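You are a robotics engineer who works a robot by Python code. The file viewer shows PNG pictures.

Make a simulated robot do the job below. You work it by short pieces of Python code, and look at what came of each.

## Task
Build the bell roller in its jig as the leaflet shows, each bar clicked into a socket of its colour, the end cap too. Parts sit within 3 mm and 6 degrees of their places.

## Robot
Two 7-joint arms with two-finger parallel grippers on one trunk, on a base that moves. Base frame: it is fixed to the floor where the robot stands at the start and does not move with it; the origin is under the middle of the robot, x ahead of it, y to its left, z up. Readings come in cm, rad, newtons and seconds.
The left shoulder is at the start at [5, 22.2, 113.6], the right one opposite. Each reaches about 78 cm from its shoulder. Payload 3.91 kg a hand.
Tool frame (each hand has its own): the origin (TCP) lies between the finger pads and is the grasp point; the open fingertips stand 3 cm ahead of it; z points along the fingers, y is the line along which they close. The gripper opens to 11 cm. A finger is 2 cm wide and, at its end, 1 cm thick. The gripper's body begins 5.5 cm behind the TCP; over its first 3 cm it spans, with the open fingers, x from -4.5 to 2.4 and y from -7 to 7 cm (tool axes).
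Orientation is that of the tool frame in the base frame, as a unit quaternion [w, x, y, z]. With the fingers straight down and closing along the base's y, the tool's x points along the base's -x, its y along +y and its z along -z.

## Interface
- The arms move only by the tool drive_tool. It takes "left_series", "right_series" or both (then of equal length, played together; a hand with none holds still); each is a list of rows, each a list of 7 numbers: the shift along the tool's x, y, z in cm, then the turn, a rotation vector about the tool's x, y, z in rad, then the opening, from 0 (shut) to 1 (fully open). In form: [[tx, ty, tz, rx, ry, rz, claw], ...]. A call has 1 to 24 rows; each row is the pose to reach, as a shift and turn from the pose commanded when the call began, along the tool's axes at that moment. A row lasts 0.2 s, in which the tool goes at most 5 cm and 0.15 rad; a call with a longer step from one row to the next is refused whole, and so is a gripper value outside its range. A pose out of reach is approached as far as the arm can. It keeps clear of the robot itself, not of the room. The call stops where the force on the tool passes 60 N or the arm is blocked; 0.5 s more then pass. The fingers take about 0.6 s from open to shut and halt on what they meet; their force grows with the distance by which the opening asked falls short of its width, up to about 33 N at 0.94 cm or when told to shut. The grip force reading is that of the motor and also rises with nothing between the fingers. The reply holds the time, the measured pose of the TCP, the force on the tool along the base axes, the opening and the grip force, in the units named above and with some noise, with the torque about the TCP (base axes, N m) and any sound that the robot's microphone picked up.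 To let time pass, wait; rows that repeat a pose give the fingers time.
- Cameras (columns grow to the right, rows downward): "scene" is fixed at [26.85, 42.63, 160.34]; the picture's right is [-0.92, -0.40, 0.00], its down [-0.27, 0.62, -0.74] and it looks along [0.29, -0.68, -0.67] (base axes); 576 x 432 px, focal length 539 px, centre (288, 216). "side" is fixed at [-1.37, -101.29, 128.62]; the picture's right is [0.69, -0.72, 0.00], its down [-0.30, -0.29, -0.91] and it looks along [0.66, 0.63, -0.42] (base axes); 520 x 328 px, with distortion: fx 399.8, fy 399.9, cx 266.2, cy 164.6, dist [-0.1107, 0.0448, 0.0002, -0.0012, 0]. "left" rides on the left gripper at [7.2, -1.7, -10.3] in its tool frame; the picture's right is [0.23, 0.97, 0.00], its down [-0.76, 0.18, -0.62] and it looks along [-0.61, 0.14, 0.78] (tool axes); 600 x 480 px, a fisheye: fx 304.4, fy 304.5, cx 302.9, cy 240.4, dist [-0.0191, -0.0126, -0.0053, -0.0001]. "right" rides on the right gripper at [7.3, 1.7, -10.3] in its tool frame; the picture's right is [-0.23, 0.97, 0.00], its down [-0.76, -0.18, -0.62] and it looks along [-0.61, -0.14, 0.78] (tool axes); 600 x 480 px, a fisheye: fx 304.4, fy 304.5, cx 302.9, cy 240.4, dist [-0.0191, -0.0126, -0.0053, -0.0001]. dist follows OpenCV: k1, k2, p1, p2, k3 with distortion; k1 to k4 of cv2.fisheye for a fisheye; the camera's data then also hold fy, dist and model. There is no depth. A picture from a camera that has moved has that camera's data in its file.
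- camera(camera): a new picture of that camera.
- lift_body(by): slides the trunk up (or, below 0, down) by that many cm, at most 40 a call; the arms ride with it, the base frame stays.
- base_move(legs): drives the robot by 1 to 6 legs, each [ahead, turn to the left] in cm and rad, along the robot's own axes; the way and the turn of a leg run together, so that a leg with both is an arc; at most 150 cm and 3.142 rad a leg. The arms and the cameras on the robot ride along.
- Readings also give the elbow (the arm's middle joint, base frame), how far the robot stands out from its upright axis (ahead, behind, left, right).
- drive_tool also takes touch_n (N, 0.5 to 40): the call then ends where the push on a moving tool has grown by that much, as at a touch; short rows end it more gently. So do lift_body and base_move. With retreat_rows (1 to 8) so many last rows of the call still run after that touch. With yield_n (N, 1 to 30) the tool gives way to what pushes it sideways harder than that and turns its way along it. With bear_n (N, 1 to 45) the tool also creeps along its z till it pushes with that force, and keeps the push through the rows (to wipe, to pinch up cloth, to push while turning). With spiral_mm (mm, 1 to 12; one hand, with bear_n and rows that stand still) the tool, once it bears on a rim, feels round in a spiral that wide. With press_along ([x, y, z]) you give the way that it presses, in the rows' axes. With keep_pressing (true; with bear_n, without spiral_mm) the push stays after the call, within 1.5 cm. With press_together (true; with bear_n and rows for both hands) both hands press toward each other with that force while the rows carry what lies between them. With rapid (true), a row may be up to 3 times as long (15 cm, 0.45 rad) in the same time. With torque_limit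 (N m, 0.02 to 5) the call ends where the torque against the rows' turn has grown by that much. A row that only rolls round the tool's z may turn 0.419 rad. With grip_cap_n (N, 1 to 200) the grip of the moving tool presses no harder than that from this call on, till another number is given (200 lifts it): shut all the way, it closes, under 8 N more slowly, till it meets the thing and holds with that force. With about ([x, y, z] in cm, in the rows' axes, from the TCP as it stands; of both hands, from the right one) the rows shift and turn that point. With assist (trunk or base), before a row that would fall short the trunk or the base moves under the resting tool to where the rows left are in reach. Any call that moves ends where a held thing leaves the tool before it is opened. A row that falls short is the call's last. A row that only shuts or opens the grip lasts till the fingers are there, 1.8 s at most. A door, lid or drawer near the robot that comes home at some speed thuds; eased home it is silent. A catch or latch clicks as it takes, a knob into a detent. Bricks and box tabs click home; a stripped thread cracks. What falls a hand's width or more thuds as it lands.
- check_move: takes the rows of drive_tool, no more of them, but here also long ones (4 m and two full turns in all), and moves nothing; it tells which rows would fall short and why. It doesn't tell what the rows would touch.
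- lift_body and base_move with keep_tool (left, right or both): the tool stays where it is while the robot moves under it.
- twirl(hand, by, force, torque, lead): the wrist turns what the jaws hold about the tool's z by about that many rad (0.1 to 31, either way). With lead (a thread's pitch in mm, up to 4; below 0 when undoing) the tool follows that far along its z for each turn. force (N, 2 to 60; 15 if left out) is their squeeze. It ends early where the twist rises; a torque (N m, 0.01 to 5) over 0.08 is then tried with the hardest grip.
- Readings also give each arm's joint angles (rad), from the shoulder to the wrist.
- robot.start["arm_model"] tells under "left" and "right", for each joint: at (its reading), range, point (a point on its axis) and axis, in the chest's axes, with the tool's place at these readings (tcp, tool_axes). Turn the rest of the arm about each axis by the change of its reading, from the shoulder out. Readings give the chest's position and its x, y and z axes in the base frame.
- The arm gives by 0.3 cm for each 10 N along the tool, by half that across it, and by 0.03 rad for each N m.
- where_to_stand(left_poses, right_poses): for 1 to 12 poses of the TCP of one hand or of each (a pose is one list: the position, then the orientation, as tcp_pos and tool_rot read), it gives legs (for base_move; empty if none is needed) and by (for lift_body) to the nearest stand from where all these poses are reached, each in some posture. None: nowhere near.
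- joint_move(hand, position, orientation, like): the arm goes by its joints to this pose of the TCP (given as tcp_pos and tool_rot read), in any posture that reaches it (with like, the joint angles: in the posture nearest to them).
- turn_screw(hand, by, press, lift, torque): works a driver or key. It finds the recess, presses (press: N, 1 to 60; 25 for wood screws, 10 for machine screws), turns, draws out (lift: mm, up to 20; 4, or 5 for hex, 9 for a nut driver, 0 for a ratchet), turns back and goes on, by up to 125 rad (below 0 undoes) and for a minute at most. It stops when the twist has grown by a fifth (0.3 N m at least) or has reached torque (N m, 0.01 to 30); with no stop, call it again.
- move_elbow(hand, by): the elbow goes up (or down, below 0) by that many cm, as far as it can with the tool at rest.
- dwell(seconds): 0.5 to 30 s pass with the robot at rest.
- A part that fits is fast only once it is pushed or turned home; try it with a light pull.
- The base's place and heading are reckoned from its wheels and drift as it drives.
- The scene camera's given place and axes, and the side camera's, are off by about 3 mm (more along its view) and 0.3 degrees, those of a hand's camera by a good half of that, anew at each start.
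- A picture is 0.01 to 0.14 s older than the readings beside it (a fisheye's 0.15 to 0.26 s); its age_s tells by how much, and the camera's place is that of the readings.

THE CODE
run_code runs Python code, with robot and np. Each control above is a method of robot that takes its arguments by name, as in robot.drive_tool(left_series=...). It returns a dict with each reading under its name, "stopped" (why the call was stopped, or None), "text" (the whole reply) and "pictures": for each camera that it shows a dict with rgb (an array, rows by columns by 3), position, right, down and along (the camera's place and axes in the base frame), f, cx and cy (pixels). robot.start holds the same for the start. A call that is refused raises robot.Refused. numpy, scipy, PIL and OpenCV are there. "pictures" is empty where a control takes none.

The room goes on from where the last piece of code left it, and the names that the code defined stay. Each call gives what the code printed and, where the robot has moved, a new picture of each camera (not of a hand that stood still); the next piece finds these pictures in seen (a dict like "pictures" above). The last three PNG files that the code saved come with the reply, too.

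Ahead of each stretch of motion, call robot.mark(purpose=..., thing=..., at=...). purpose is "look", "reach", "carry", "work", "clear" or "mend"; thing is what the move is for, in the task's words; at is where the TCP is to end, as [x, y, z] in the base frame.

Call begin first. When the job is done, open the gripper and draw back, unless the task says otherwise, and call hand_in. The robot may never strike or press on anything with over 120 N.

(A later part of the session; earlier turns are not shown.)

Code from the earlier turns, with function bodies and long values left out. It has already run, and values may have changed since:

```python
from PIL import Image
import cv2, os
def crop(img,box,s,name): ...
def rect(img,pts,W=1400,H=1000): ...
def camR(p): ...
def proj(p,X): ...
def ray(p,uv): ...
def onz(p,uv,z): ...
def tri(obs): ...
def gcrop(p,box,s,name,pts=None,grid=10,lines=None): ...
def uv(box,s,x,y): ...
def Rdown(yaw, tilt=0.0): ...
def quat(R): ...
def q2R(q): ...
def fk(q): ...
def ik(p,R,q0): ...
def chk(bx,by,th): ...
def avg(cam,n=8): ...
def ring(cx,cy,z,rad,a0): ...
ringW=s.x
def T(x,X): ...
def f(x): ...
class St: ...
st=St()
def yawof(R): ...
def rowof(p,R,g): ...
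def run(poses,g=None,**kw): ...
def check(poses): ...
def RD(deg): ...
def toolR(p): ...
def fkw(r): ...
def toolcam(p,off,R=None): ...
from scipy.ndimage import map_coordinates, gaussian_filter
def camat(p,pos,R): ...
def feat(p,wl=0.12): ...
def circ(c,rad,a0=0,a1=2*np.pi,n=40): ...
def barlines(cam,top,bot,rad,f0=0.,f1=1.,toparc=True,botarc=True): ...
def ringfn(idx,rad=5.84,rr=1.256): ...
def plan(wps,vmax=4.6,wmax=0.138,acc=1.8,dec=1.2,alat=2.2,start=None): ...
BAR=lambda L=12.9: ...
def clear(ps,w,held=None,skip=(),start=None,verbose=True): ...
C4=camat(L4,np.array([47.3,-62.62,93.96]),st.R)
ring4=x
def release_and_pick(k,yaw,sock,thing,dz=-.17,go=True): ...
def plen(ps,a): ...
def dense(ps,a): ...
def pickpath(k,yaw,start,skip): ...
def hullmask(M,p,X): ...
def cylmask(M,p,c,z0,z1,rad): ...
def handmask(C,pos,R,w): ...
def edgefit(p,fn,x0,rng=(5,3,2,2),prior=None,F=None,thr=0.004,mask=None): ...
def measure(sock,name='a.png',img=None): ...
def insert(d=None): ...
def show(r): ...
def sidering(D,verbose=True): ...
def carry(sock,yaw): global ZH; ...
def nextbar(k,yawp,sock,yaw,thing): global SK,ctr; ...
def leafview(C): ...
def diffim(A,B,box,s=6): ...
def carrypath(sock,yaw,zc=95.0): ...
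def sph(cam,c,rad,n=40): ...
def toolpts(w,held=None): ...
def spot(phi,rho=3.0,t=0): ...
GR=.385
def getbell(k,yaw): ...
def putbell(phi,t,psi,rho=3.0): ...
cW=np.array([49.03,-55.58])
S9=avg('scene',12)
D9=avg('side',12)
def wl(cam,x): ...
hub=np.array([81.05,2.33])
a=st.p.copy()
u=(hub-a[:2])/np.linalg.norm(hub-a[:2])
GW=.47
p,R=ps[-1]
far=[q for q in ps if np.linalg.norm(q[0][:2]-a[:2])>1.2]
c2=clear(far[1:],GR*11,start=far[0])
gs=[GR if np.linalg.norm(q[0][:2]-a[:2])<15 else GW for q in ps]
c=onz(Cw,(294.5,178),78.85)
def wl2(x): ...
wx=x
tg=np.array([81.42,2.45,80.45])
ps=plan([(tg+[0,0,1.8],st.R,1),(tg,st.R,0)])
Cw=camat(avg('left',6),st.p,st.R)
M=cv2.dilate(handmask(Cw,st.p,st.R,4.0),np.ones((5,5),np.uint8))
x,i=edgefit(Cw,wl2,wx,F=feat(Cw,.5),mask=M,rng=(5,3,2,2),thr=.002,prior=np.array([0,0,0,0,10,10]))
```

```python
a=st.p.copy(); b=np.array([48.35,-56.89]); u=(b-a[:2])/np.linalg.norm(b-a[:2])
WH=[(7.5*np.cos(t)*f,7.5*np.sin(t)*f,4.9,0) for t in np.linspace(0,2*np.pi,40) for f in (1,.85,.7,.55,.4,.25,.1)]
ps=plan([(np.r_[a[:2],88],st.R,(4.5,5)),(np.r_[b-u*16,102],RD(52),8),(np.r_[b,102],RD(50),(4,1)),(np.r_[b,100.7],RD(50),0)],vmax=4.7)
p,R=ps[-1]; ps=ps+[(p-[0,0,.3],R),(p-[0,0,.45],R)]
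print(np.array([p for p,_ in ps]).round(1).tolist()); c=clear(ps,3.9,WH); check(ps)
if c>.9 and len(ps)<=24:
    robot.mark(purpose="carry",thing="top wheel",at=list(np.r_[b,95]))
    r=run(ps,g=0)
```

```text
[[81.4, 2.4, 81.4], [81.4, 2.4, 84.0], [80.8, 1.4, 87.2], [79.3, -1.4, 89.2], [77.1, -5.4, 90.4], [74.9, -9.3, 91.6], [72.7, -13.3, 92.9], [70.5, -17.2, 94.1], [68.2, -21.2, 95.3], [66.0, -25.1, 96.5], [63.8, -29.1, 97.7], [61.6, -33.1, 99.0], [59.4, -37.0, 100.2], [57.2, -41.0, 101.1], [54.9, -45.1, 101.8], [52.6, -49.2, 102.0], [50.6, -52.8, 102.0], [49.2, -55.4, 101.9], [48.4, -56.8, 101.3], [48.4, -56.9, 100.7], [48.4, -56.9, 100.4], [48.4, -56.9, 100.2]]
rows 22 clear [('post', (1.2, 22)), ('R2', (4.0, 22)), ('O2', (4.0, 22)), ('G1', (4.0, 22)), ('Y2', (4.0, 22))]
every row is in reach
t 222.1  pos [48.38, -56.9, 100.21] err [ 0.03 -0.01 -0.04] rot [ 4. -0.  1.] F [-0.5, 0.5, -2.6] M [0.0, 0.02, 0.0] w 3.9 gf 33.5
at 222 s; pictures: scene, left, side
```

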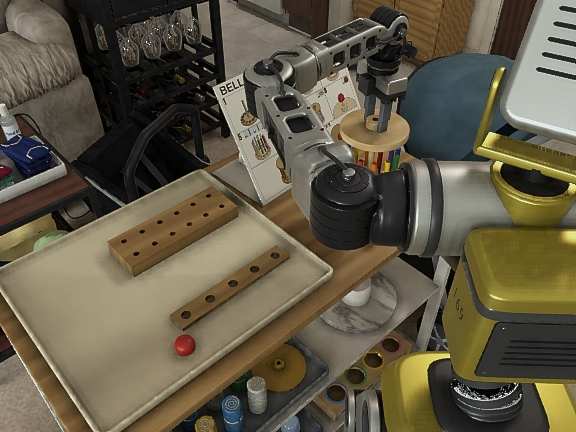

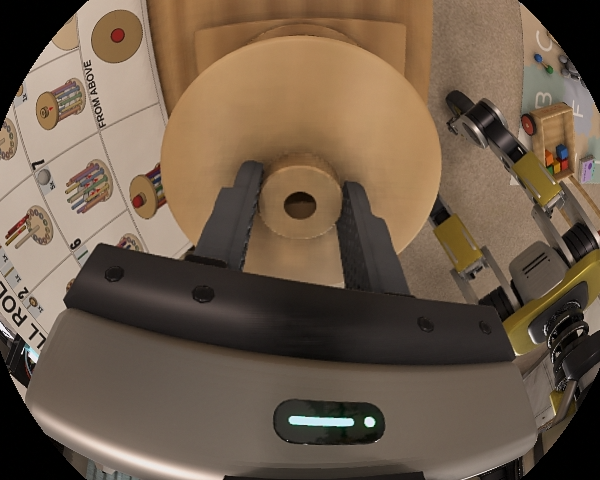

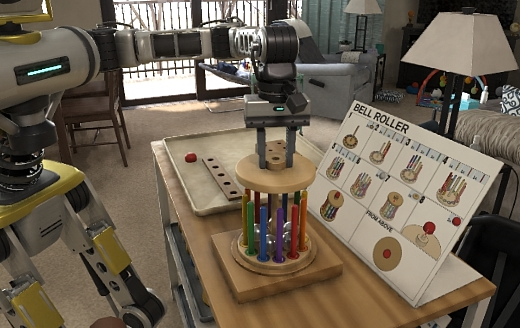

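```python
S11=avg('scene',10); D11=avg('side',10)
out=[]
for C,Cref,u0,box in ((S11,S9,(372.9,135.6),(345,100,405,150)),(D11,D9,(274.7,178.5),(246,135,306,185))):
    P=onz(Cref,u0,94.2); P2=P+[0,0,4.45]
    gcrop(C,box,10,'t.png',lines=[proj(C,circ(P2,.73)),proj(C,circ(P2,1.96))],grid=0); A=np.array(Image.open('t.png'))
    gcrop(C,box,10,'t.png',grid=0); B=np.array(Image.open('t.png'))
    bx2=(int(u0[0])-10,int(u0[1])-10,int(u0[0])+10,int(u0[1])+40)
    gcrop(Cref,bx2,10,'t.png',lines=[proj(Cref,circ(P,.63))],grid=0); out.append(np.concatenate([A,B,np.array(Image.open('t.png'))],1))
os.remove('t.png'); Image.fromarray(np.concatenate(out,0)).save('a.png')
```

```text
at 222 s; pictures: a.png
```

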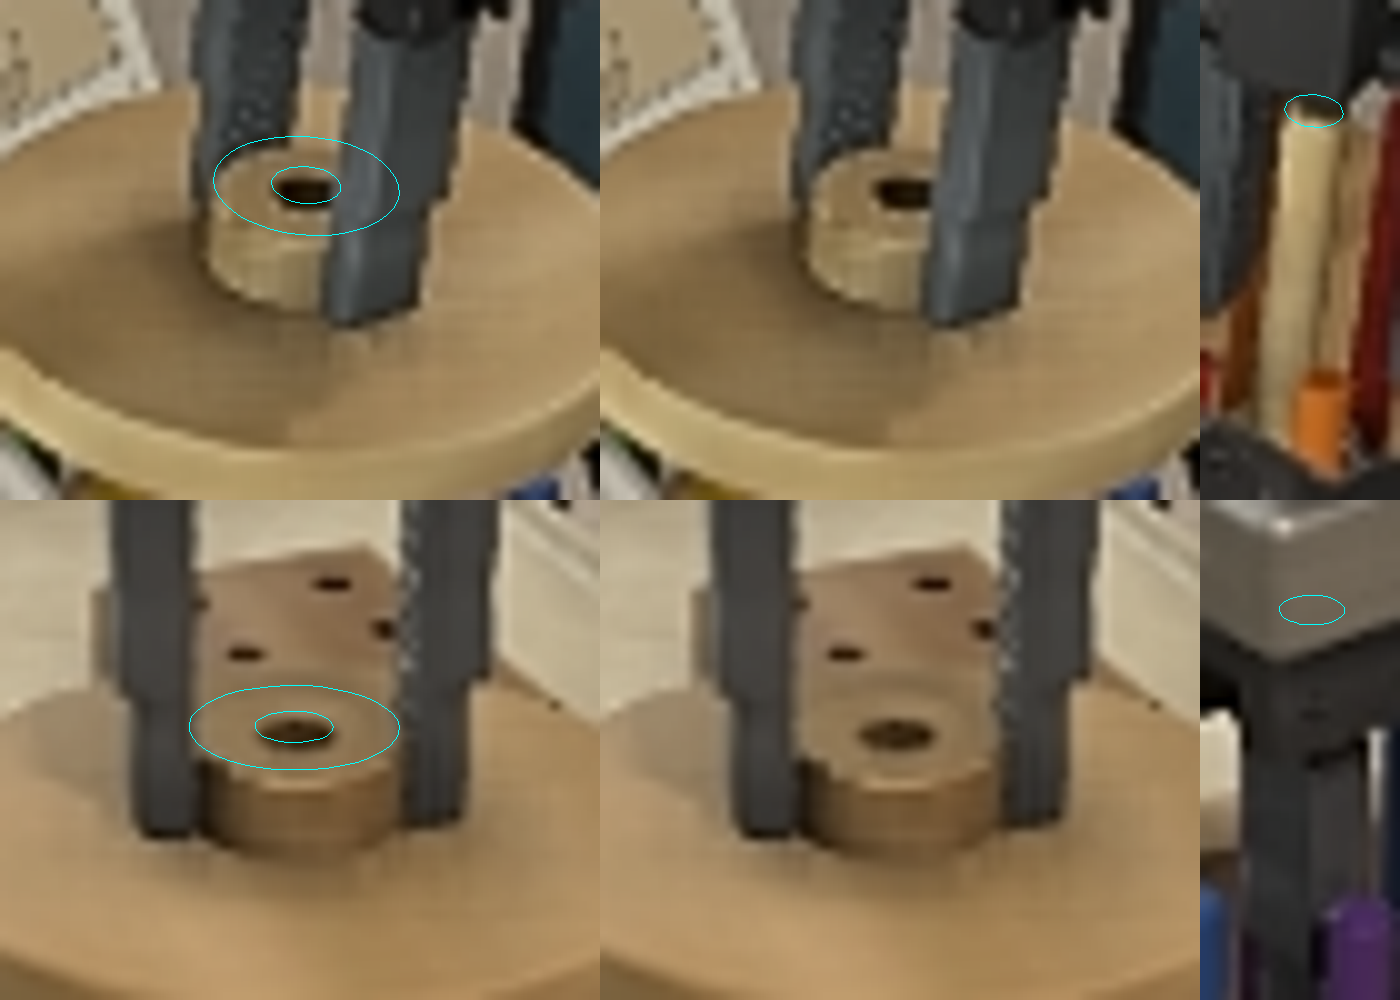

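```python
zs=[99.8,99.4,99.1,98.8,98.4,97.9,97.4,96.9,96.5,96.2,95.95,95.7,95.45,95.2,95.0,94.8,94.6,94.4]
robot.mark(purpose="work",thing="top wheel",at=list(np.r_[st.p[:2],95]))
r=run([(np.r_[st.p[:2],z],st.R) for z in zs],g=0,touch_n=7)
if r['stopped']: st.p[2]=r['left_tcp_pos'][2]
```

```text
t 225.1 STOP pos [48.44, -56.9, 96.2] err [ 0.09 -0.01  1.8 ] rot [ 3. -1.  1.] F [-0.9, -0.2, 0.2] M [-0.05, 0.0, -0.03] w 3.9 gf 32.8
   >> stopped in row 12 (left hand): the force on the tool changed by as much as was asked; the commanded pose now lies on the row's line, as far along as t
at 225 s; pictures: scene, left, side
```

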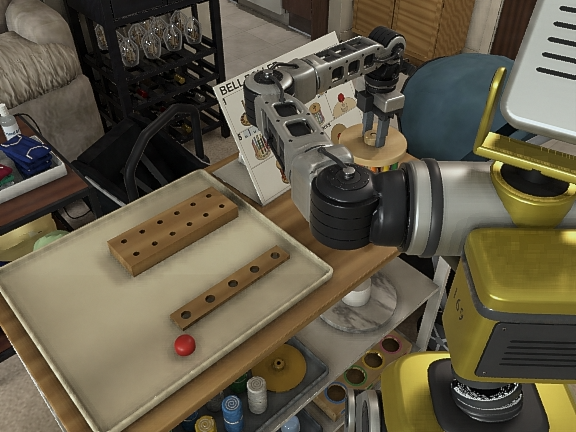

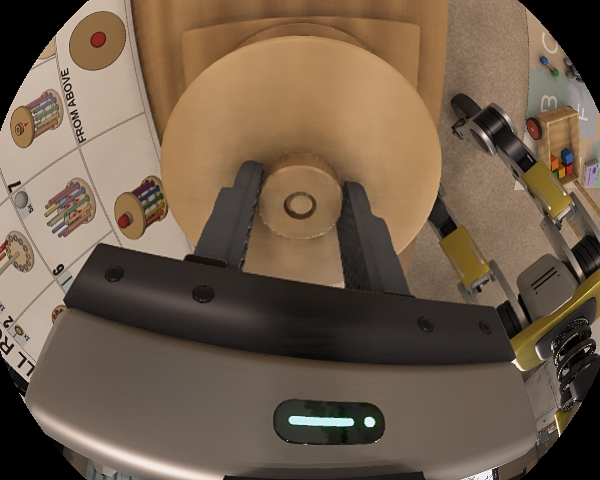

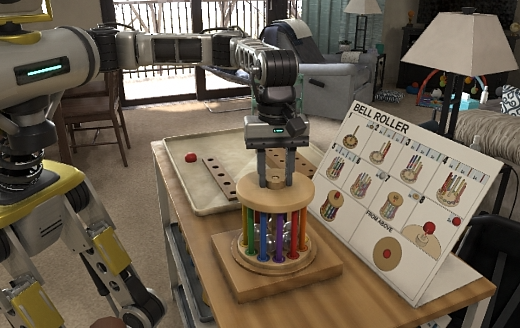

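```python
Ct=camat(avg('left',16),st.p,st.R)
def rectz(C,c,z,half=7.6,n=600):
    g=np.linspace(-half,half,n); gx,gy=np.meshgrid(g,-g)
    X=np.stack([gx+c[0],gy+c[1],0*gx+z],-1).reshape(-1,3); U=proj(C,X).reshape(n,n,2).astype(np.float32)
    return cv2.remap(C['f32'].astype(np.float32),U[...,0],U[...,1],cv2.INTER_CUBIC)
def enh(im):
    g=np.log(im.sum(2)+10); h=gaussian_filter(g,1.2)-gaussian_filter(g,10); return h
A=rectz(Ct,st.p[:2],st.p[2]-3.3); B=rectz(C4,ring4[:2],79.97); B2=rectz(st.views[3][1],[48.23,-56.75],79.95)
im=np.concatenate([np.concatenate([np.clip(x*1.3,0,255) for x in (A,B)],1),np.concatenate([np.repeat(np.clip(128+5000*enh(x),0,255)[...,None],3,2) for x in (A,B)],1)],0)
Image.fromarray(im.astype(np.uint8)).save('a.png')
```

```text
code66:8: RuntimeWarning: invalid value encountered in log
  g=np.log(im.sum(2)+10); h=gaussian_filter(g,1.2)-gaussian_filter(g,10); return h
code66:11: RuntimeWarning: invalid value encountered in cast
  Image.fromarray(im.astype(np.uint8)).save('a.png')
at 225 s; pictures: a.png
```

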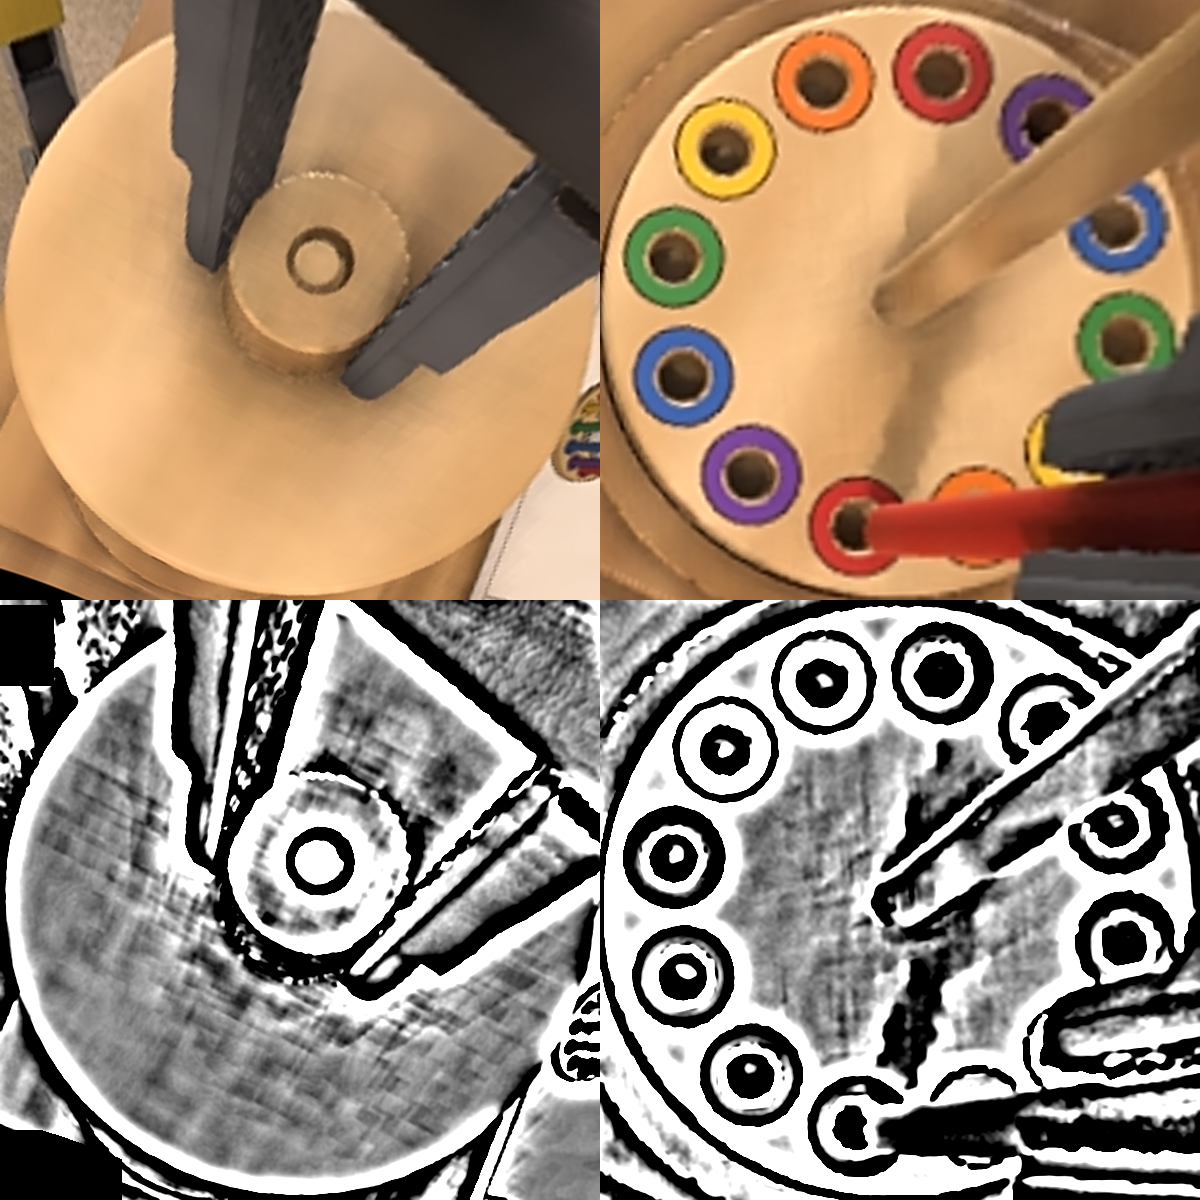

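```python
from scipy.ndimage import rotate as ndrot
def grain(im,maskfn,rng):
    g=np.log(np.maximum(im.sum(2),1)+10); h=gaussian_filter(g,.8)-gaussian_filter(g,4)
    n=h.shape[0]; yy,xx=np.mgrid[:n,:n]; m=maskfn(xx,yy); h=np.clip(h,-.02,.02); xs,ys,v=xx[m],yy[m],h[m]-h[m].mean(); out=[]
    for a in rng:
        t=np.radians(a); s=xs*np.sin(t)+ys*np.cos(t); i=np.round((s-s.min())).astype(int)
        S=np.bincount(i,v);N=np.bincount(i); out.append((S**2/np.maximum(N,1)).sum())
    out=np.array(out); o=np.argsort(-out)[:4]; return [(float(rng[j]),round(out[j]/np.median(out),1)) for j in o]
rng=np.arange(0,180,.5)
print('top',grain(A,lambda x,y:(np.hypot(x-300,y-300)<270)&(((x<160)&(y>120))|(y>415)|((x<215)&(y>290))),rng))
print('top',grain(A,lambda x,y:(np.hypot(x-300,y-300)<270)&(x<160)&(y>120),rng),grain(A,lambda x,y:(np.hypot(x-300,y-300)<270)&(y>415),rng))
print('base',grain(B,lambda x,y:(np.hypot(x-300,y-300)<170)&(x<262),rng))
print('base',grain(B2,lambda x,y:(np.hypot(x-300,y-300)<170)&(x<262),rng))
Bp=rectz([v for v in st.views if v[0]=='P1'][0][1],[48.25,-56.76],79.95)
print('base',grain(Bp,lambda x,y:(np.hypot(x-300,y-300)<170)&(y<262),rng))
```

```text
top [(153.0, np.float64(3.4)), (152.5, np.float64(3.2)), (151.5, np.float64(3.1)), (151.0, np.float64(3.0))]
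top [(152.5, np.float64(6.4)), (152.0, np.float64(6.4)), (153.0, np.float64(6.3)), (151.5, np.float64(6.2))] [(154.5, np.float64(3.4)), (155.0, np.float64(3.4)), (154.0, np.float64(3.3)), (155.5, np.float64(3.3))]
base [(12.0, np.float64(2.8)), (11.5, np.float64(2.7)), (12.5, np.float64(2.7)), (11.0, np.float64(2.7))]
base [(50.0, np.float64(3.4)), (49.5, np.float64(3.4)), (50.5, np.float64(3.4)), (49.0, np.float64(3.4))]
base [(67.5, np.float64(8.5)), (67.0, np.float64(8.4)), (68.0, np.float64(8.4)), (66.5, np.float64(8.3))]
at 225 s; pictures: none, as the robot has not moved
```

```python
def turnpress(deg,n=9,bear=3,tl=.25):
    y0=np.degrees(yawof(st.R)); ps=[(st.p.copy(),RD(y0+deg*(i+1)/n)) for i in range(n)]
    r=run(ps,g=0,bear_n=bear,torque_limit=tl)
    st.p[2]=r['left_tcp_pos'][2]
    if r['stopped']: st.R=RD(np.degrees(yawof(q2R(r['left_tool_rot']))))
    print('yaw',np.degrees(yawof(q2R(r['left_tool_rot'])))); return r
robot.mark(purpose="work",thing="top wheel",at=list(np.r_[st.p[:2],95.1]))
r=turnpress(-10); print(r['text'].split('chest axes')[1])
def baseang(D):
    M=np.zeros(D['rgb'].shape[:2],np.uint8); RWd=ring(*cW,79.94,5.84,ringW[4])
    for c in RWd: cylmask(M,D,c[:2],79.9,92,.65)
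    M[:246]=1
    x,i=edgefit(D,lambda x:[circ(c,1.24,n=30) for c in ring(x[0],x[1],79.94,5.84,x[2])],[*cW,ringW[4]],mask=M,rng=(3,2,1.5,1.5),prior=np.array([5,5,0]))
    print('base',x[:2],'%.2f'%np.degrees(x[2]),i['n'],i['med'])
baseang(D11); baseang(avg('side',6))
```

```text
t 227.3  pos [48.43, -56.86, 96.2] err [0.08 0.03 0.  ] rot [ 2.  1. -0.] F [0.5, 0.2, 1.2] M [-0.02, 0.0, 0.05] w 3.9 gf 33.6
yaw 39.98575116239268
: [[0.3519, -0.936, 0.0002], [0.936, 0.3519, 0.0001], [-0.0001, 0.0001, 1.0]]
base [ 49.04 -55.67] -99.56 108 0.29
base [ 49.07 -55.65] -99.86 111 0.31
at 227 s; pictures: scene, left, side
```

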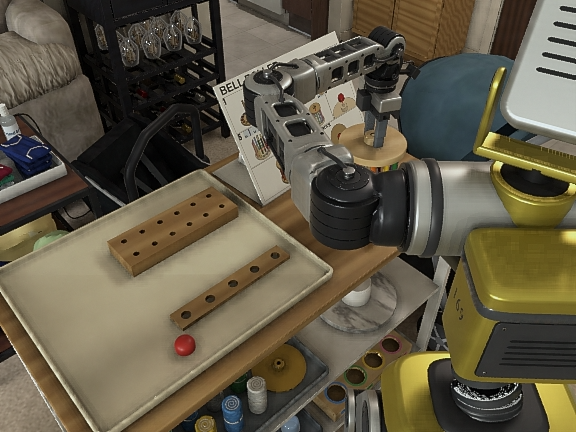

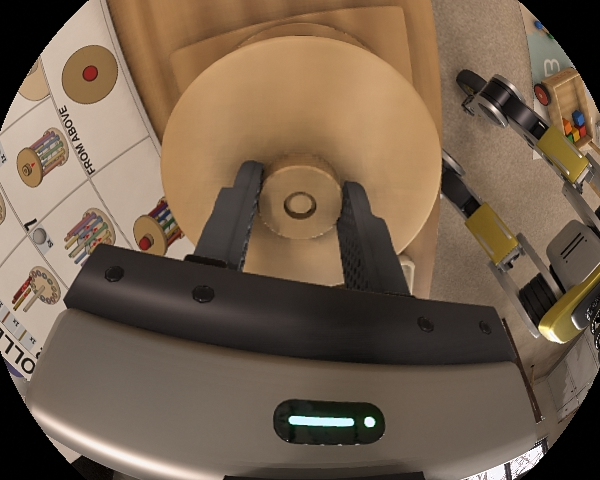

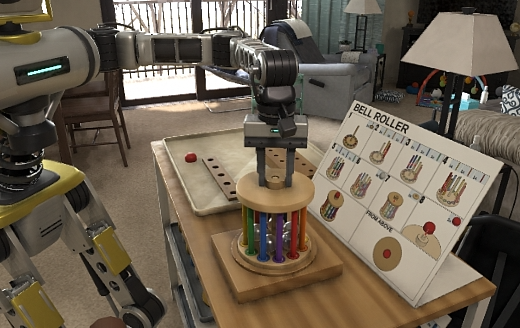

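```python
r=turnpress(-11,n=10); baseang(avg('side',6))
if r['left_tcp_pos'][2]>96.0 and not r['stopped']:
    r=turnpress(-11,n=10); baseang(avg('side',6))
```

```text
t 229.6  pos [48.44, -56.85, 96.2] err [0.09 0.04 0.  ] rot [-2.  1. -1.] F [-0.2, -0.9, 1.4] M [-0.06, -0.05, 0.0] w 3.9 gf 33.4
yaw 28.96196843842403
base [ 49.12 -55.67] -100.04 109 0.32
t 232.0  pos [48.39, -56.74, 95.26] err [ 0.04  0.15 -0.94] rot [2. 0. 3.] F [-0.8, 0.4, -2.2] M [0.0, 0.03, 0.03] w 3.81 gf 32.7
yaw 18.18959205614271
base [ 49.15 -55.62] -100.90 106 0.25
at 232 s; pictures: scene, left, side
```

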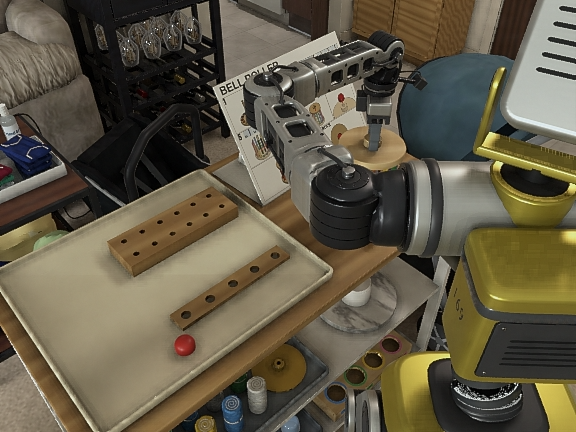

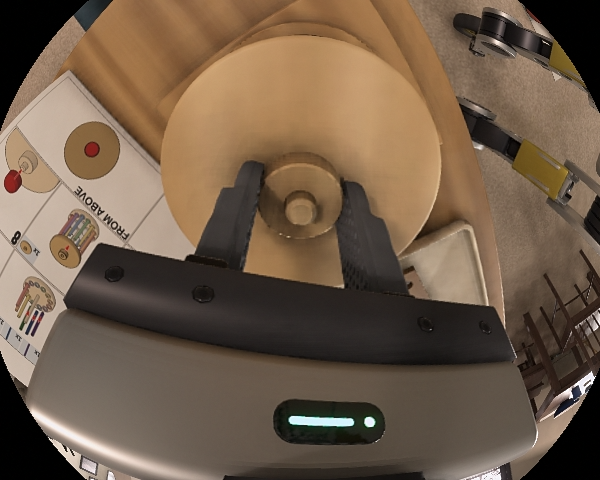

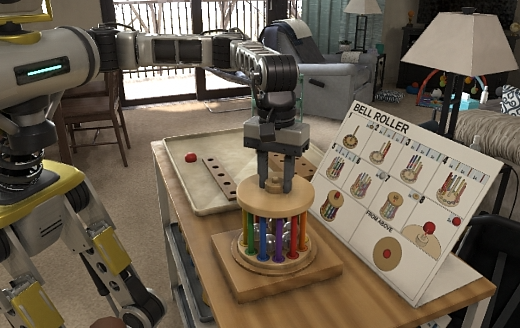

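```python
z0=st.p[2]
r=run([(np.r_[st.p[:2],z0-.15*(i+1)],st.R) for i in range(9)],g=0,touch_n=14)
if r['stopped']: st.p[2]=r['left_tcp_pos'][2]
Cs=camat(avg('left',6),st.p,st.R); gcrop(Cs,(240,140,365,255),6,'a.png',grid=0)
D12=avg('side',8); gcrop(D12,(225,160,325,280),8,'b.png',grid=0)
```

```text
t 234.3 STOP pos [48.34, -56.93, 95.0] err [-0.01 -0.04  1.09] rot [-1.  4. -3.] F [0.5, 0.3, 0.9] M [0.07, -0.01, -0.07] w 3.74 gf 33.0
   >> stopped in row 9 (left hand): the force on the tool changed by as much as was asked; the commanded pose now lies on the row's line, as far along as th
at 234 s; pictures: scene, left, side, a.png, b.png
```

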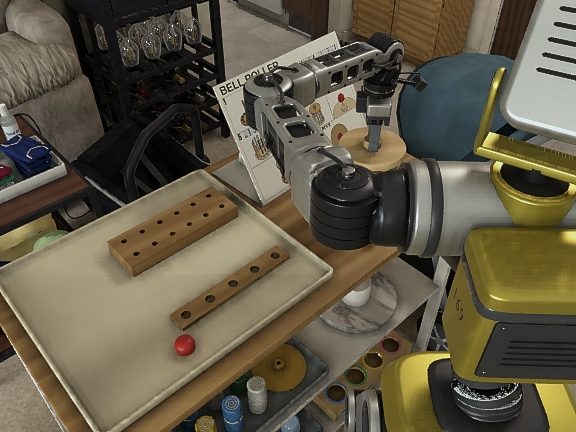

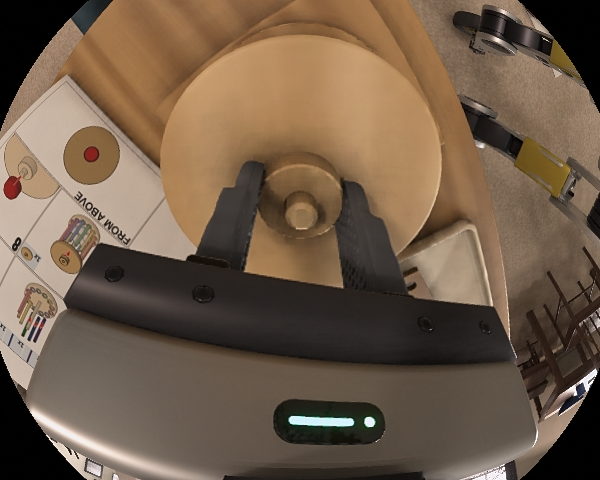

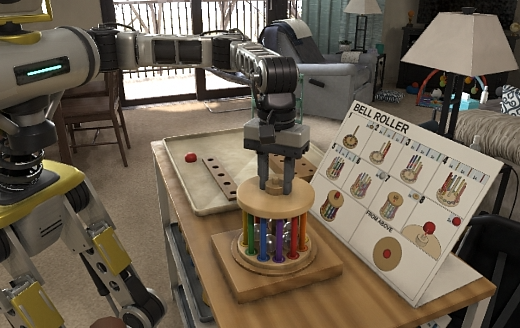

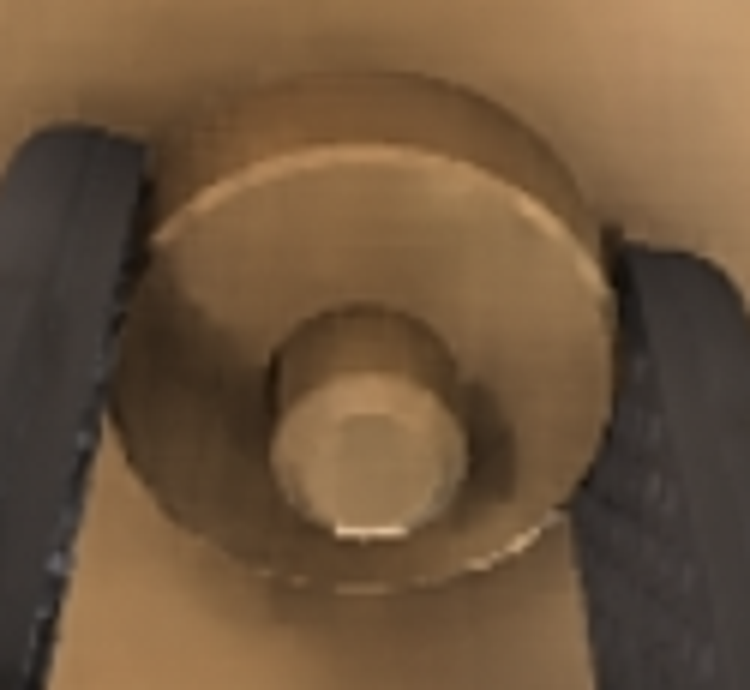

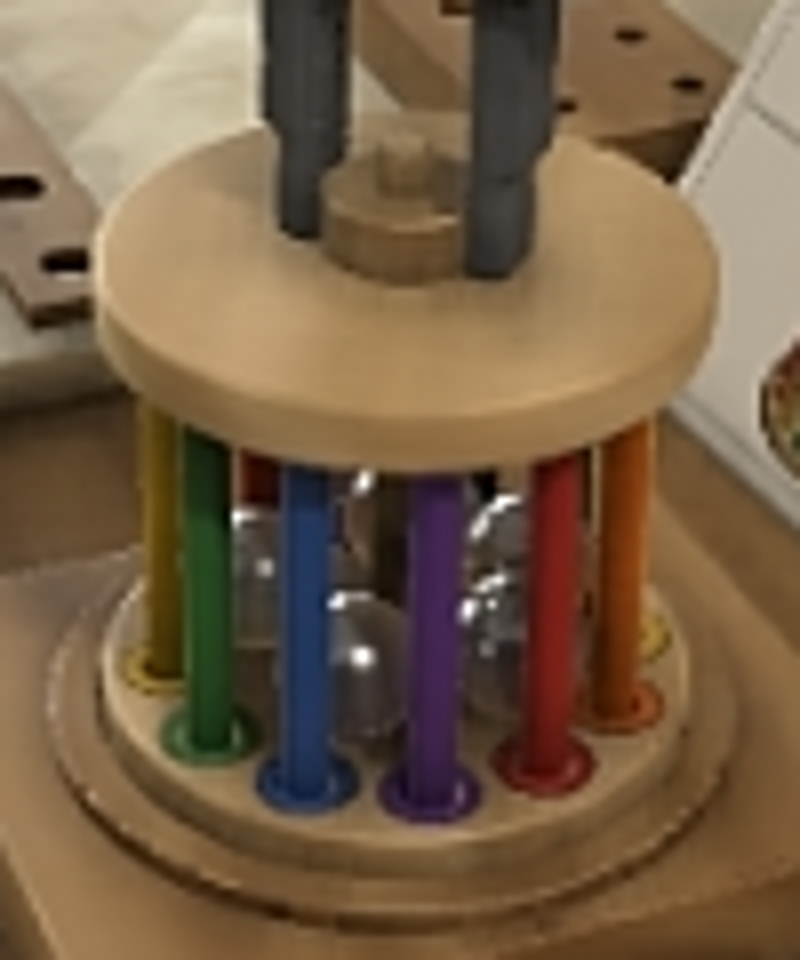

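```python
z0=st.p[2]
r=run([(np.r_[st.p[:2],z0-d],st.R) for d in (.25,.5,.7,.85,1.0,1.1,1.2,1.3)],g=0,touch_n=28)
if r['stopped']: st.p[2]=r['left_tcp_pos'][2]
Cs2=camat(avg('left',6),st.p,st.R)
gcrop(np.concatenate([Cs['rgb'][140:255,240:365],Cs2['rgb'][140:255,240:365]],1),(0,0,250,115),5,'a.png',grid=0)
```

```text
t 236.2  pos [48.32, -56.93, 94.98] err [-0.03 -0.04  1.28] rot [-5.  5. -7.] F [1.3, 3.5, 24.4] M [0.28, 0.0, -0.25] w 3.75 gf 32.7
at 236 s; pictures: scene, side, a.png
```

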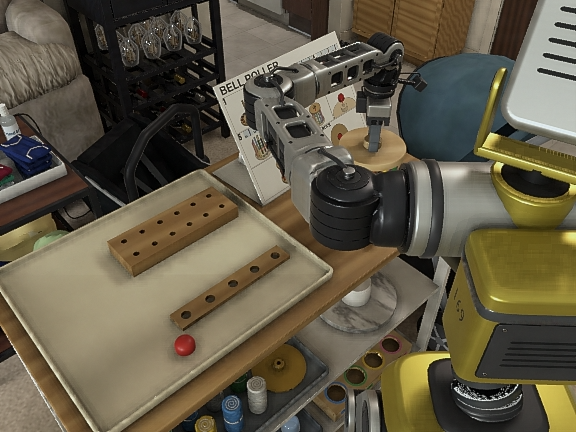

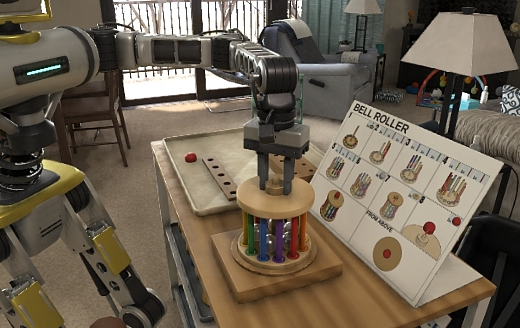

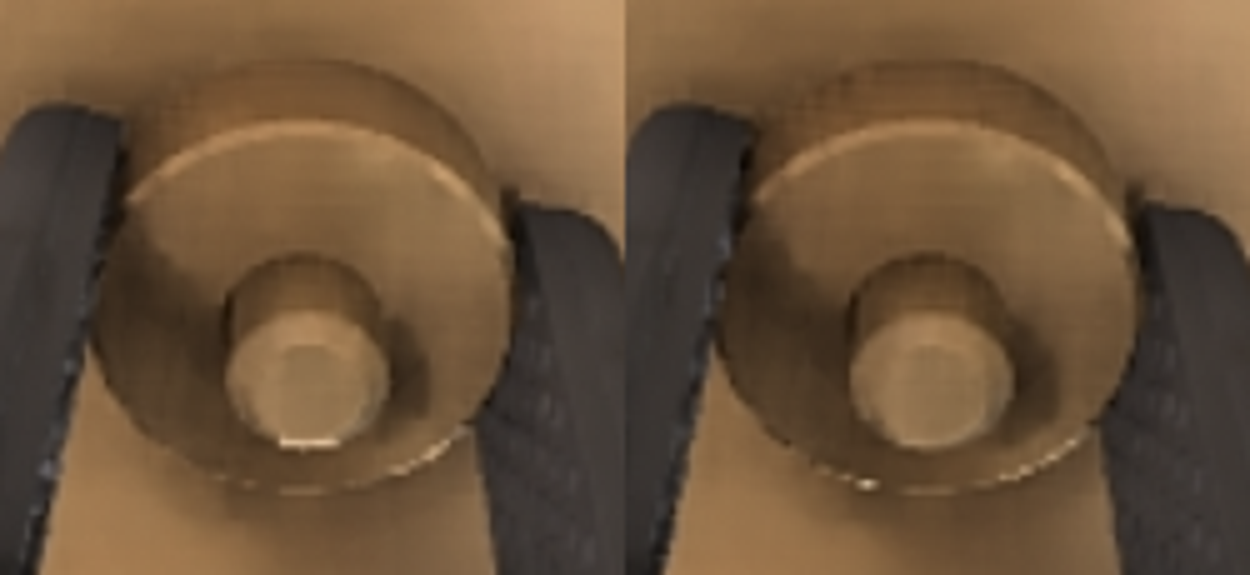

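```python
a=np.r_[st.p[:2],94.97]; s=(a,st.R); GC=.455
robot.mark(purpose="clear",thing="top wheel",at=list(a))
r=run([(st.p*.4+a*.6,st.R),s,s],g=[0,0,GC])
Cp=camat(avg('left',6),st.p,st.R)
cap=np.array([66.95,-3.85]); u=(cap-a[:2])/np.linalg.norm(cap-a[:2])
ps=plan([(np.r_[a[:2],98.8],st.R,(2.2,2.5)),(np.r_[a[:2]+u*13,98.8],RD(14),5),(np.r_[cap,87.5],RD(2),(7,3.5)),(np.r_[cap,83.0],RD(2),0)],vmax=4.8)
p,R=ps[-1]; ps=ps+[(p-[0,0,.4],R),(p-[0,0,.6],R)]
print(np.array([p for p,_ in ps]).round(1).tolist()); c=clear(ps,5.0); check(ps)
if c>.9 and len(ps)<=24 and r['left_gripper_width']>4.7:
    robot.mark(purpose="reach",thing="end cap",at=list(np.r_[cap,78.9])); st.thing='end cap'
    r=run(ps,g=GC)
    Ck=camat(avg('left',6),st.p,st.R); gcrop(Ck,(230,100,380,250),6,'a.png',grid=10)
    D13=avg('side',8); gcrop(D13,(225,160,325,280),7,'b.png',grid=0)
```

```text
t 237.3  pos [48.3, -56.89, 94.97] err [-0.05  0.    0.  ] rot [ 0.  0. -3.] F [0.3, 0.9, 1.2] M [-0.06, -0.03, 0.05] w 5.05 gf 0.5
[[48.4, -56.9, 95.8], [48.4, -56.6, 97.9], [49.1, -54.9, 98.8], [50.3, -51.4, 98.8], [51.8, -47.1, 98.7], [53.3, -42.8, 98.2], [54.8, -38.5, 97.1], [56.3, -34.3, 95.9], [57.7, -30.1, 94.8], [59.2, -25.9, 93.6], [60.7, -21.7, 92.4], [62.2, -17.4, 91.3], [63.7, -13.2, 90.1], [65.1, -9.0, 88.9], [66.3, -5.7, 87.3], [66.9, -4.1, 85.2], [67.0, -3.8, 83.6], [67.0, -3.8, 83.0], [67.0, -3.8, 82.6], [67.0, -3.8, 82.4]]
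rows 20 clear [('post', (1.5, 3)), ('O1', (1.9, 1)), ('R1', (2.0, 1)), ('R2', (2.0, 1)), ('O2', (2.0, 1))]
every row is in reach
t 241.6  pos [67.02, -3.87, 82.4] err [ 0.07 -0.02  0.  ] rot [-4.  2.  3.] F [0.2, 0.3, -0.4] M [-0.02, -0.03, -0.01] w 5.05 gf 0.1
at 242 s; pictures: scene, left, side, a.png, b.png
```

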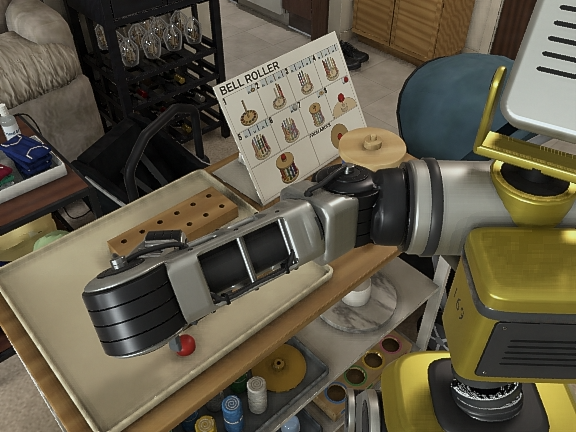

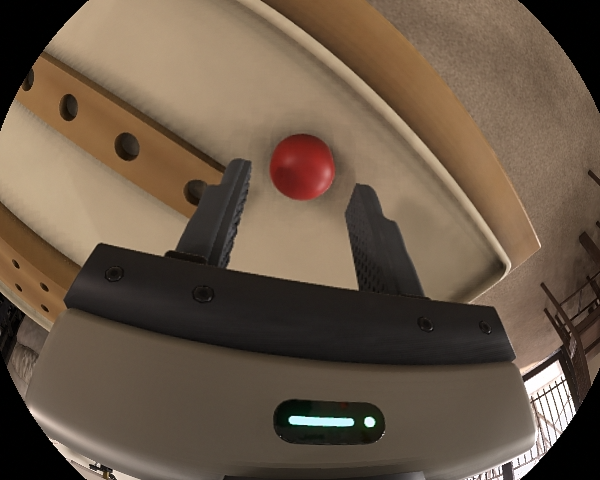

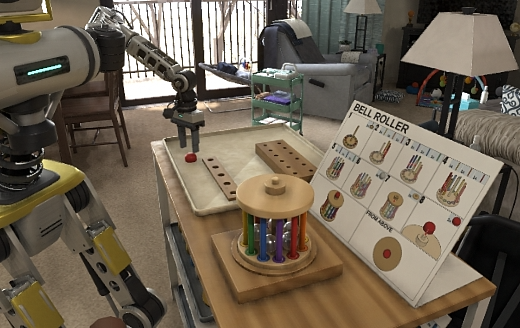

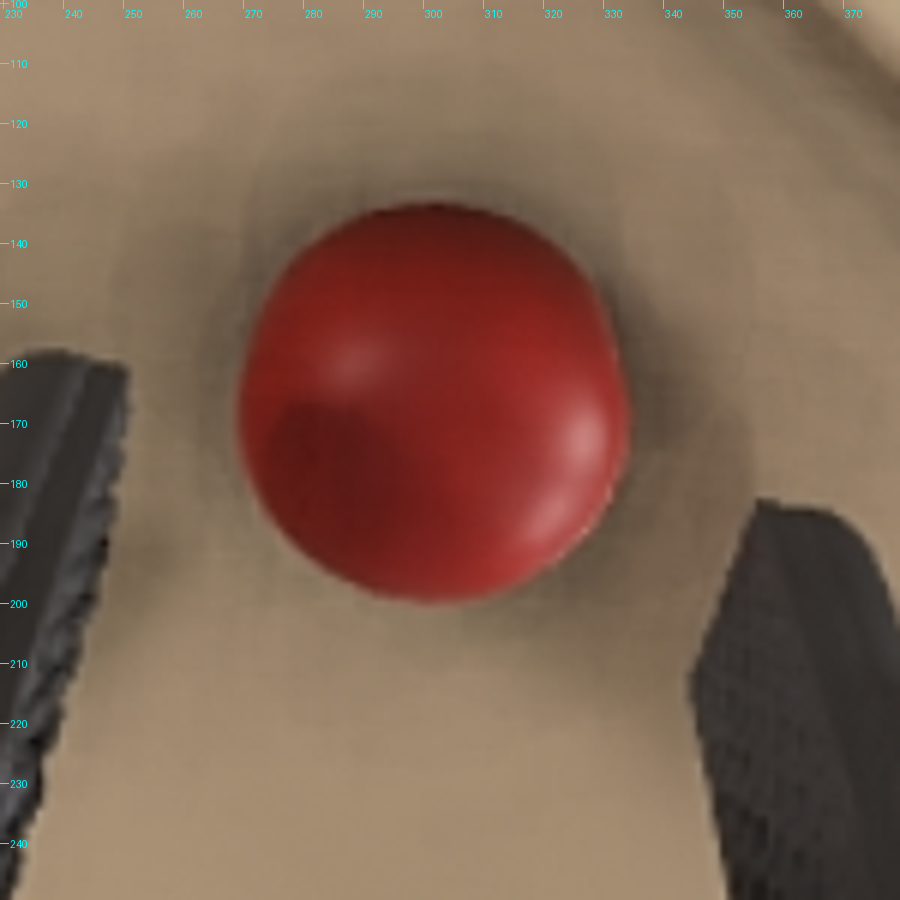

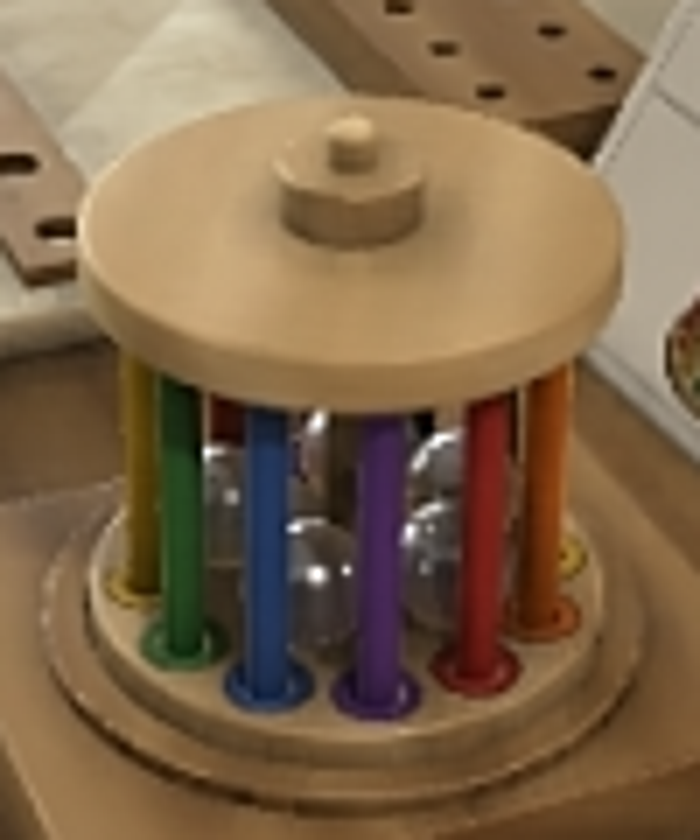

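```python
def capl(C,zb):
    def fn(x):
        a=np.arctan2(x[1]-C['position'][1],x[0]-C['position'][0])
        return [circ([x[0],x[1],zb],x[2],a+np.pi-1.1,a+np.pi+1.1,30),circ([x[0],x[1],zb+x[3]],x[2],a+1.1,a+1.7,8),circ([x[0],x[1],zb+x[3]],x[2],a-1.7,a-1.1,8)]
    return fn
x,i=edgefit(Ck,capl(Ck,75.5),[*cap,1.87,1.3],prior=np.array([0,0,0,3])); print(x,i['med']); kx=x
rail=[onz(Ck,u_,76.8) for u_ in ((150,118),(222,165))]; print(rail)
gcrop(Ck,(230,100,380,250),4,'a.png',lines=i['lines'],grid=0)
zh=Cp['position'][2]-10.3-1.55
def pl(x):
    a=np.arctan2(x[1]-Cp['position'][1],x[0]-Cp['position'][0])
    return [circ([x[0],x[1],zh],x[2],n=50),circ([x[3],x[4],zh+.85],x[5],a-2.2,a+2.2,30)]
x,i=edgefit(Cp,pl,[48.35,-56.89,1.95,48.35,-56.89,.64],F=feat(Cp,.5),rng=(3,2,1.5),thr=.002); print(x,i['med'],zh)
gcrop(Cp,(240,140,365,255),5,'b.png',lines=i['lines'],grid=0)
```

```text
[67.13 -3.7   1.86  1.28] 0.16
[array([ 65.65, -13.11,  76.8 ]), array([67.84, -8.31, 76.8 ])]
[ 48.26 -56.86   2.    48.37 -56.83   0.71] 0.15 93.42
at 242 s; pictures: a.png, b.png
```

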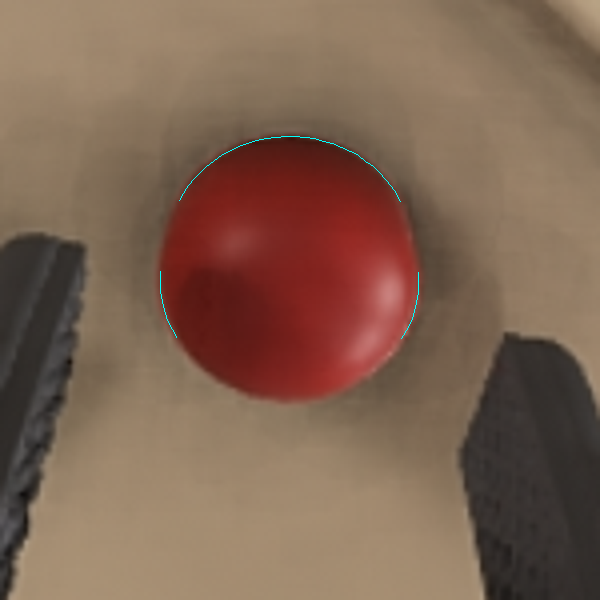

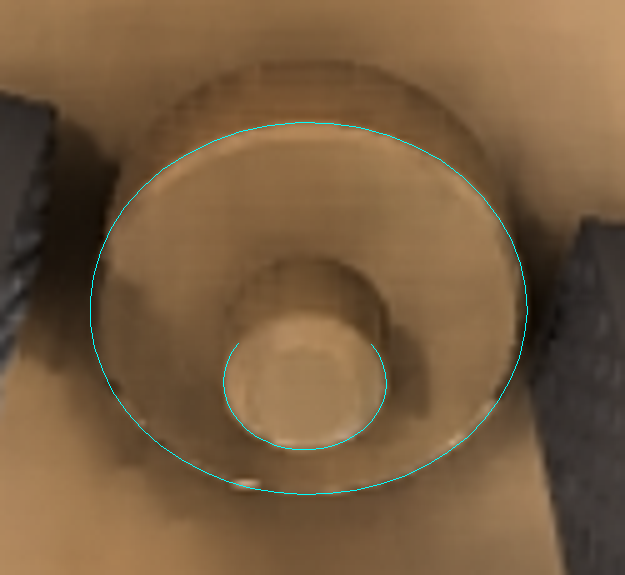

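```python
tg=np.array([67.12,-3.71,78.9])
ps=plan([(tg+[0,0,1.6],RD(-17),.8),(tg,RD(-18),0)]); check(ps); print(len(ps))
r=run(ps+[ps[-1]],g=[GC]*len(ps)+[0])
Ck=camat(avg('left',6),st.p,st.R); M=cv2.dilate(handmask(Ck,st.p,st.R,3.8),np.ones((3,3),np.uint8))
x,i=edgefit(Ck,capl(Ck,75.5),kx,prior=np.array([0,0,30,3]),mask=M); print(x,i['med'],st.R.T@(np.r_[x[:2],75.5]-st.p)); kx2=x
gcrop(Ck,(230,120,380,270),4,'a.png',lines=i['lines'],grid=0)
```

```text
every row is in reach
6
t 244.1  pos [67.17, -3.69, 78.96] err [0.05 0.02 0.06] rot [-1. -4.  3.] F [0.9, 0.8, -0.8] M [0.0, 0.01, 0.03] w 3.68 gf 33.9
[67.21 -3.71  1.87  1.31] 0.17 [-0.08  0.03  3.4 ]
at 244 s; pictures: scene, left, side, a.png
```

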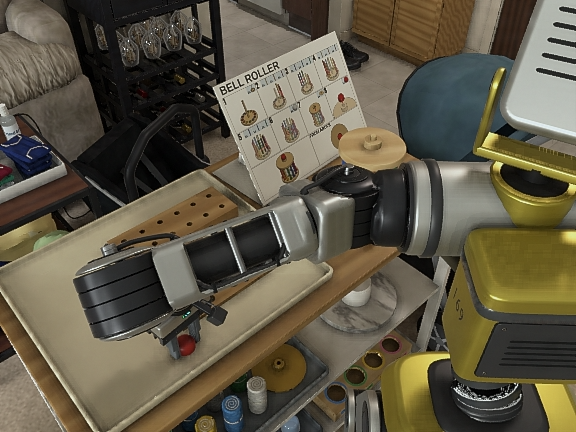

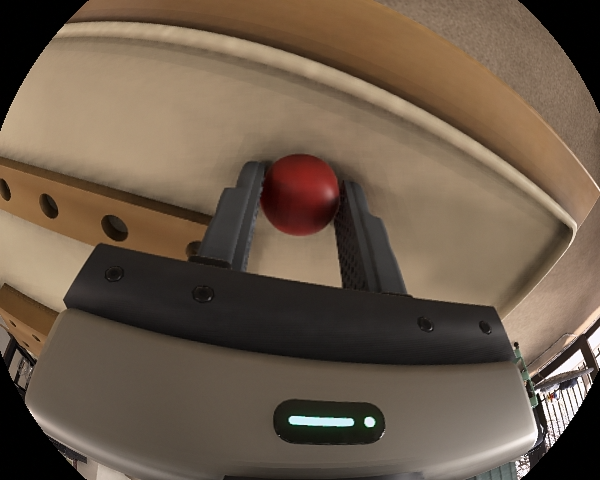

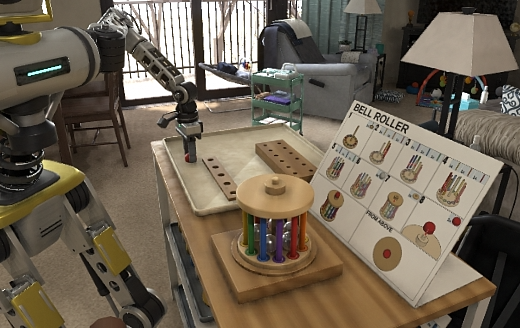

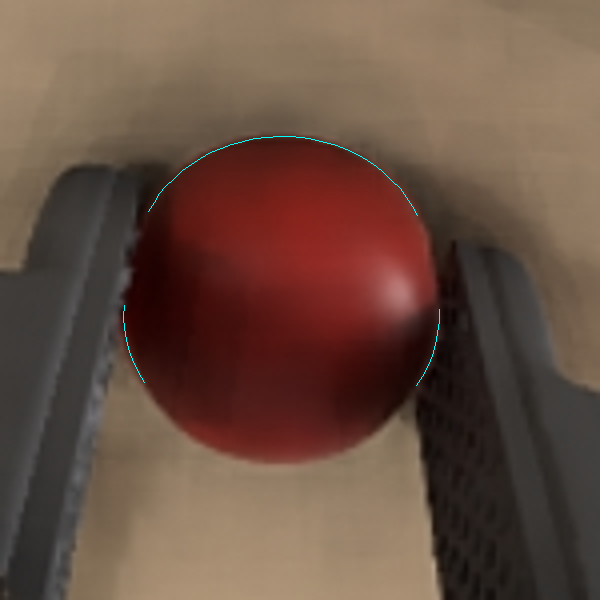

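```python
a=st.p.copy(); b=np.array([48.27,-56.90]); u=(b-a[:2])/np.linalg.norm(b-a[:2])
CP=[(1.87*np.cos(t)*f,1.87*np.sin(t)*f,3.45,0) for t in np.linspace(0,2*np.pi,16) for f in (1,.6,.2)]
ps=plan([(np.r_[a[:2],85.5],st.R,(4,4)),(np.r_[b-u*13,100.3],RD(12),7),(np.r_[b,100.3],RD(18),(3,.9)),(np.r_[b,99.2],RD(18),0)],vmax=4.7)
p,R=ps[-1]; ps=ps+[(p-[0,0,.3],R),(p-[0,0,.45],R)]
print(np.array([p for p,_ in ps]).round(1).tolist()); c=clear(ps,3.7,CP); check(ps)
if c>.8 and len(ps)<=24:
    robot.mark(purpose="carry",thing="end cap",at=list(np.r_[b,96.9]))
    r=run(ps,g=0)
    Cq=camat(avg('left',6),st.p,st.R); F=feat(Cq,.5); M=cv2.dilate(handmask(Cq,st.p,st.R,3.8),np.ones((5,5),np.uint8))
    xk,ik_=edgefit(Cq,capl(Cq,st.p[2]-3.45),[*(st.p[:2]+[.067,.053]),1.87,1.3],prior=np.array([0,0,30,30]),mask=M,rng=(3,2)); print('cap',xk,ik_['med'])
    M2=M.copy(); hullmask(M2,Cq,sph(Cq['position'],st.p-[0,0,2.3],2.15)); M2[250:]=1
    an=yawof(st.R)
    xw,iw=edgefit(Cq,lambda x:[circ([x[0],x[1],x[2]],7.5,n=100),circ([x[0],x[1],x[2]],1.95,an+np.pi-1,an+np.pi+1,20)],[48.3,-56.86,91.67],F=F,mask=M2,rng=(4,2,2),thr=.002); print('wheel',xw,iw['n'],iw['med'])
    gcrop(Cq,(160,20,440,270),4,'a.png',lines=ik_['lines']+iw['lines'],grid=0)
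    D14=avg('side',8); gcrop(D14,(250,140,300,200),12,'b.png',grid=0)
```

```text
[[67.1, -3.7, 79.8], [67.1, -3.7, 82.3], [66.7, -4.9, 85.2], [65.7, -7.9, 87.0], [64.2, -11.9, 88.5], [62.8, -16.0, 89.9], [61.3, -20.1, 91.4], [59.9, -24.1, 92.9], [58.4, -28.2, 94.4], [57.0, -32.3, 95.8], [55.6, -36.3, 97.3], [54.1, -40.4, 98.7], [52.6, -44.6, 99.7], [51.1, -48.9, 100.2], [49.8, -52.6, 100.3], [48.8, -55.3, 100.2], [48.3, -56.8, 99.7], [48.3, -56.9, 99.2], [48.3, -56.9, 98.9], [48.3, -56.9, 98.8]]
rows 20 clear [('post', (1.1, 20)), ('R2', (5.0, 20)), ('Y2', (5.0, 20)), ('Y1', (5.0, 20)), ('O1', (5.0, 20))]
every row is in reach
t 248.4  pos [48.14, -56.92, 98.74] err [-0.13 -0.02 -0.01] rot [-4. -3. -1.] F [0.7, -0.5, -0.1] M [-0.01, 0.03, 0.03] w 3.68 gf 33.1
cap [ 48.37 -56.86   1.88   1.3 ] 0.08
wheel [ 48.27 -56.74  91.62] 90 0.16
at 248 s; pictures: scene, left, side, a.png, b.png
```

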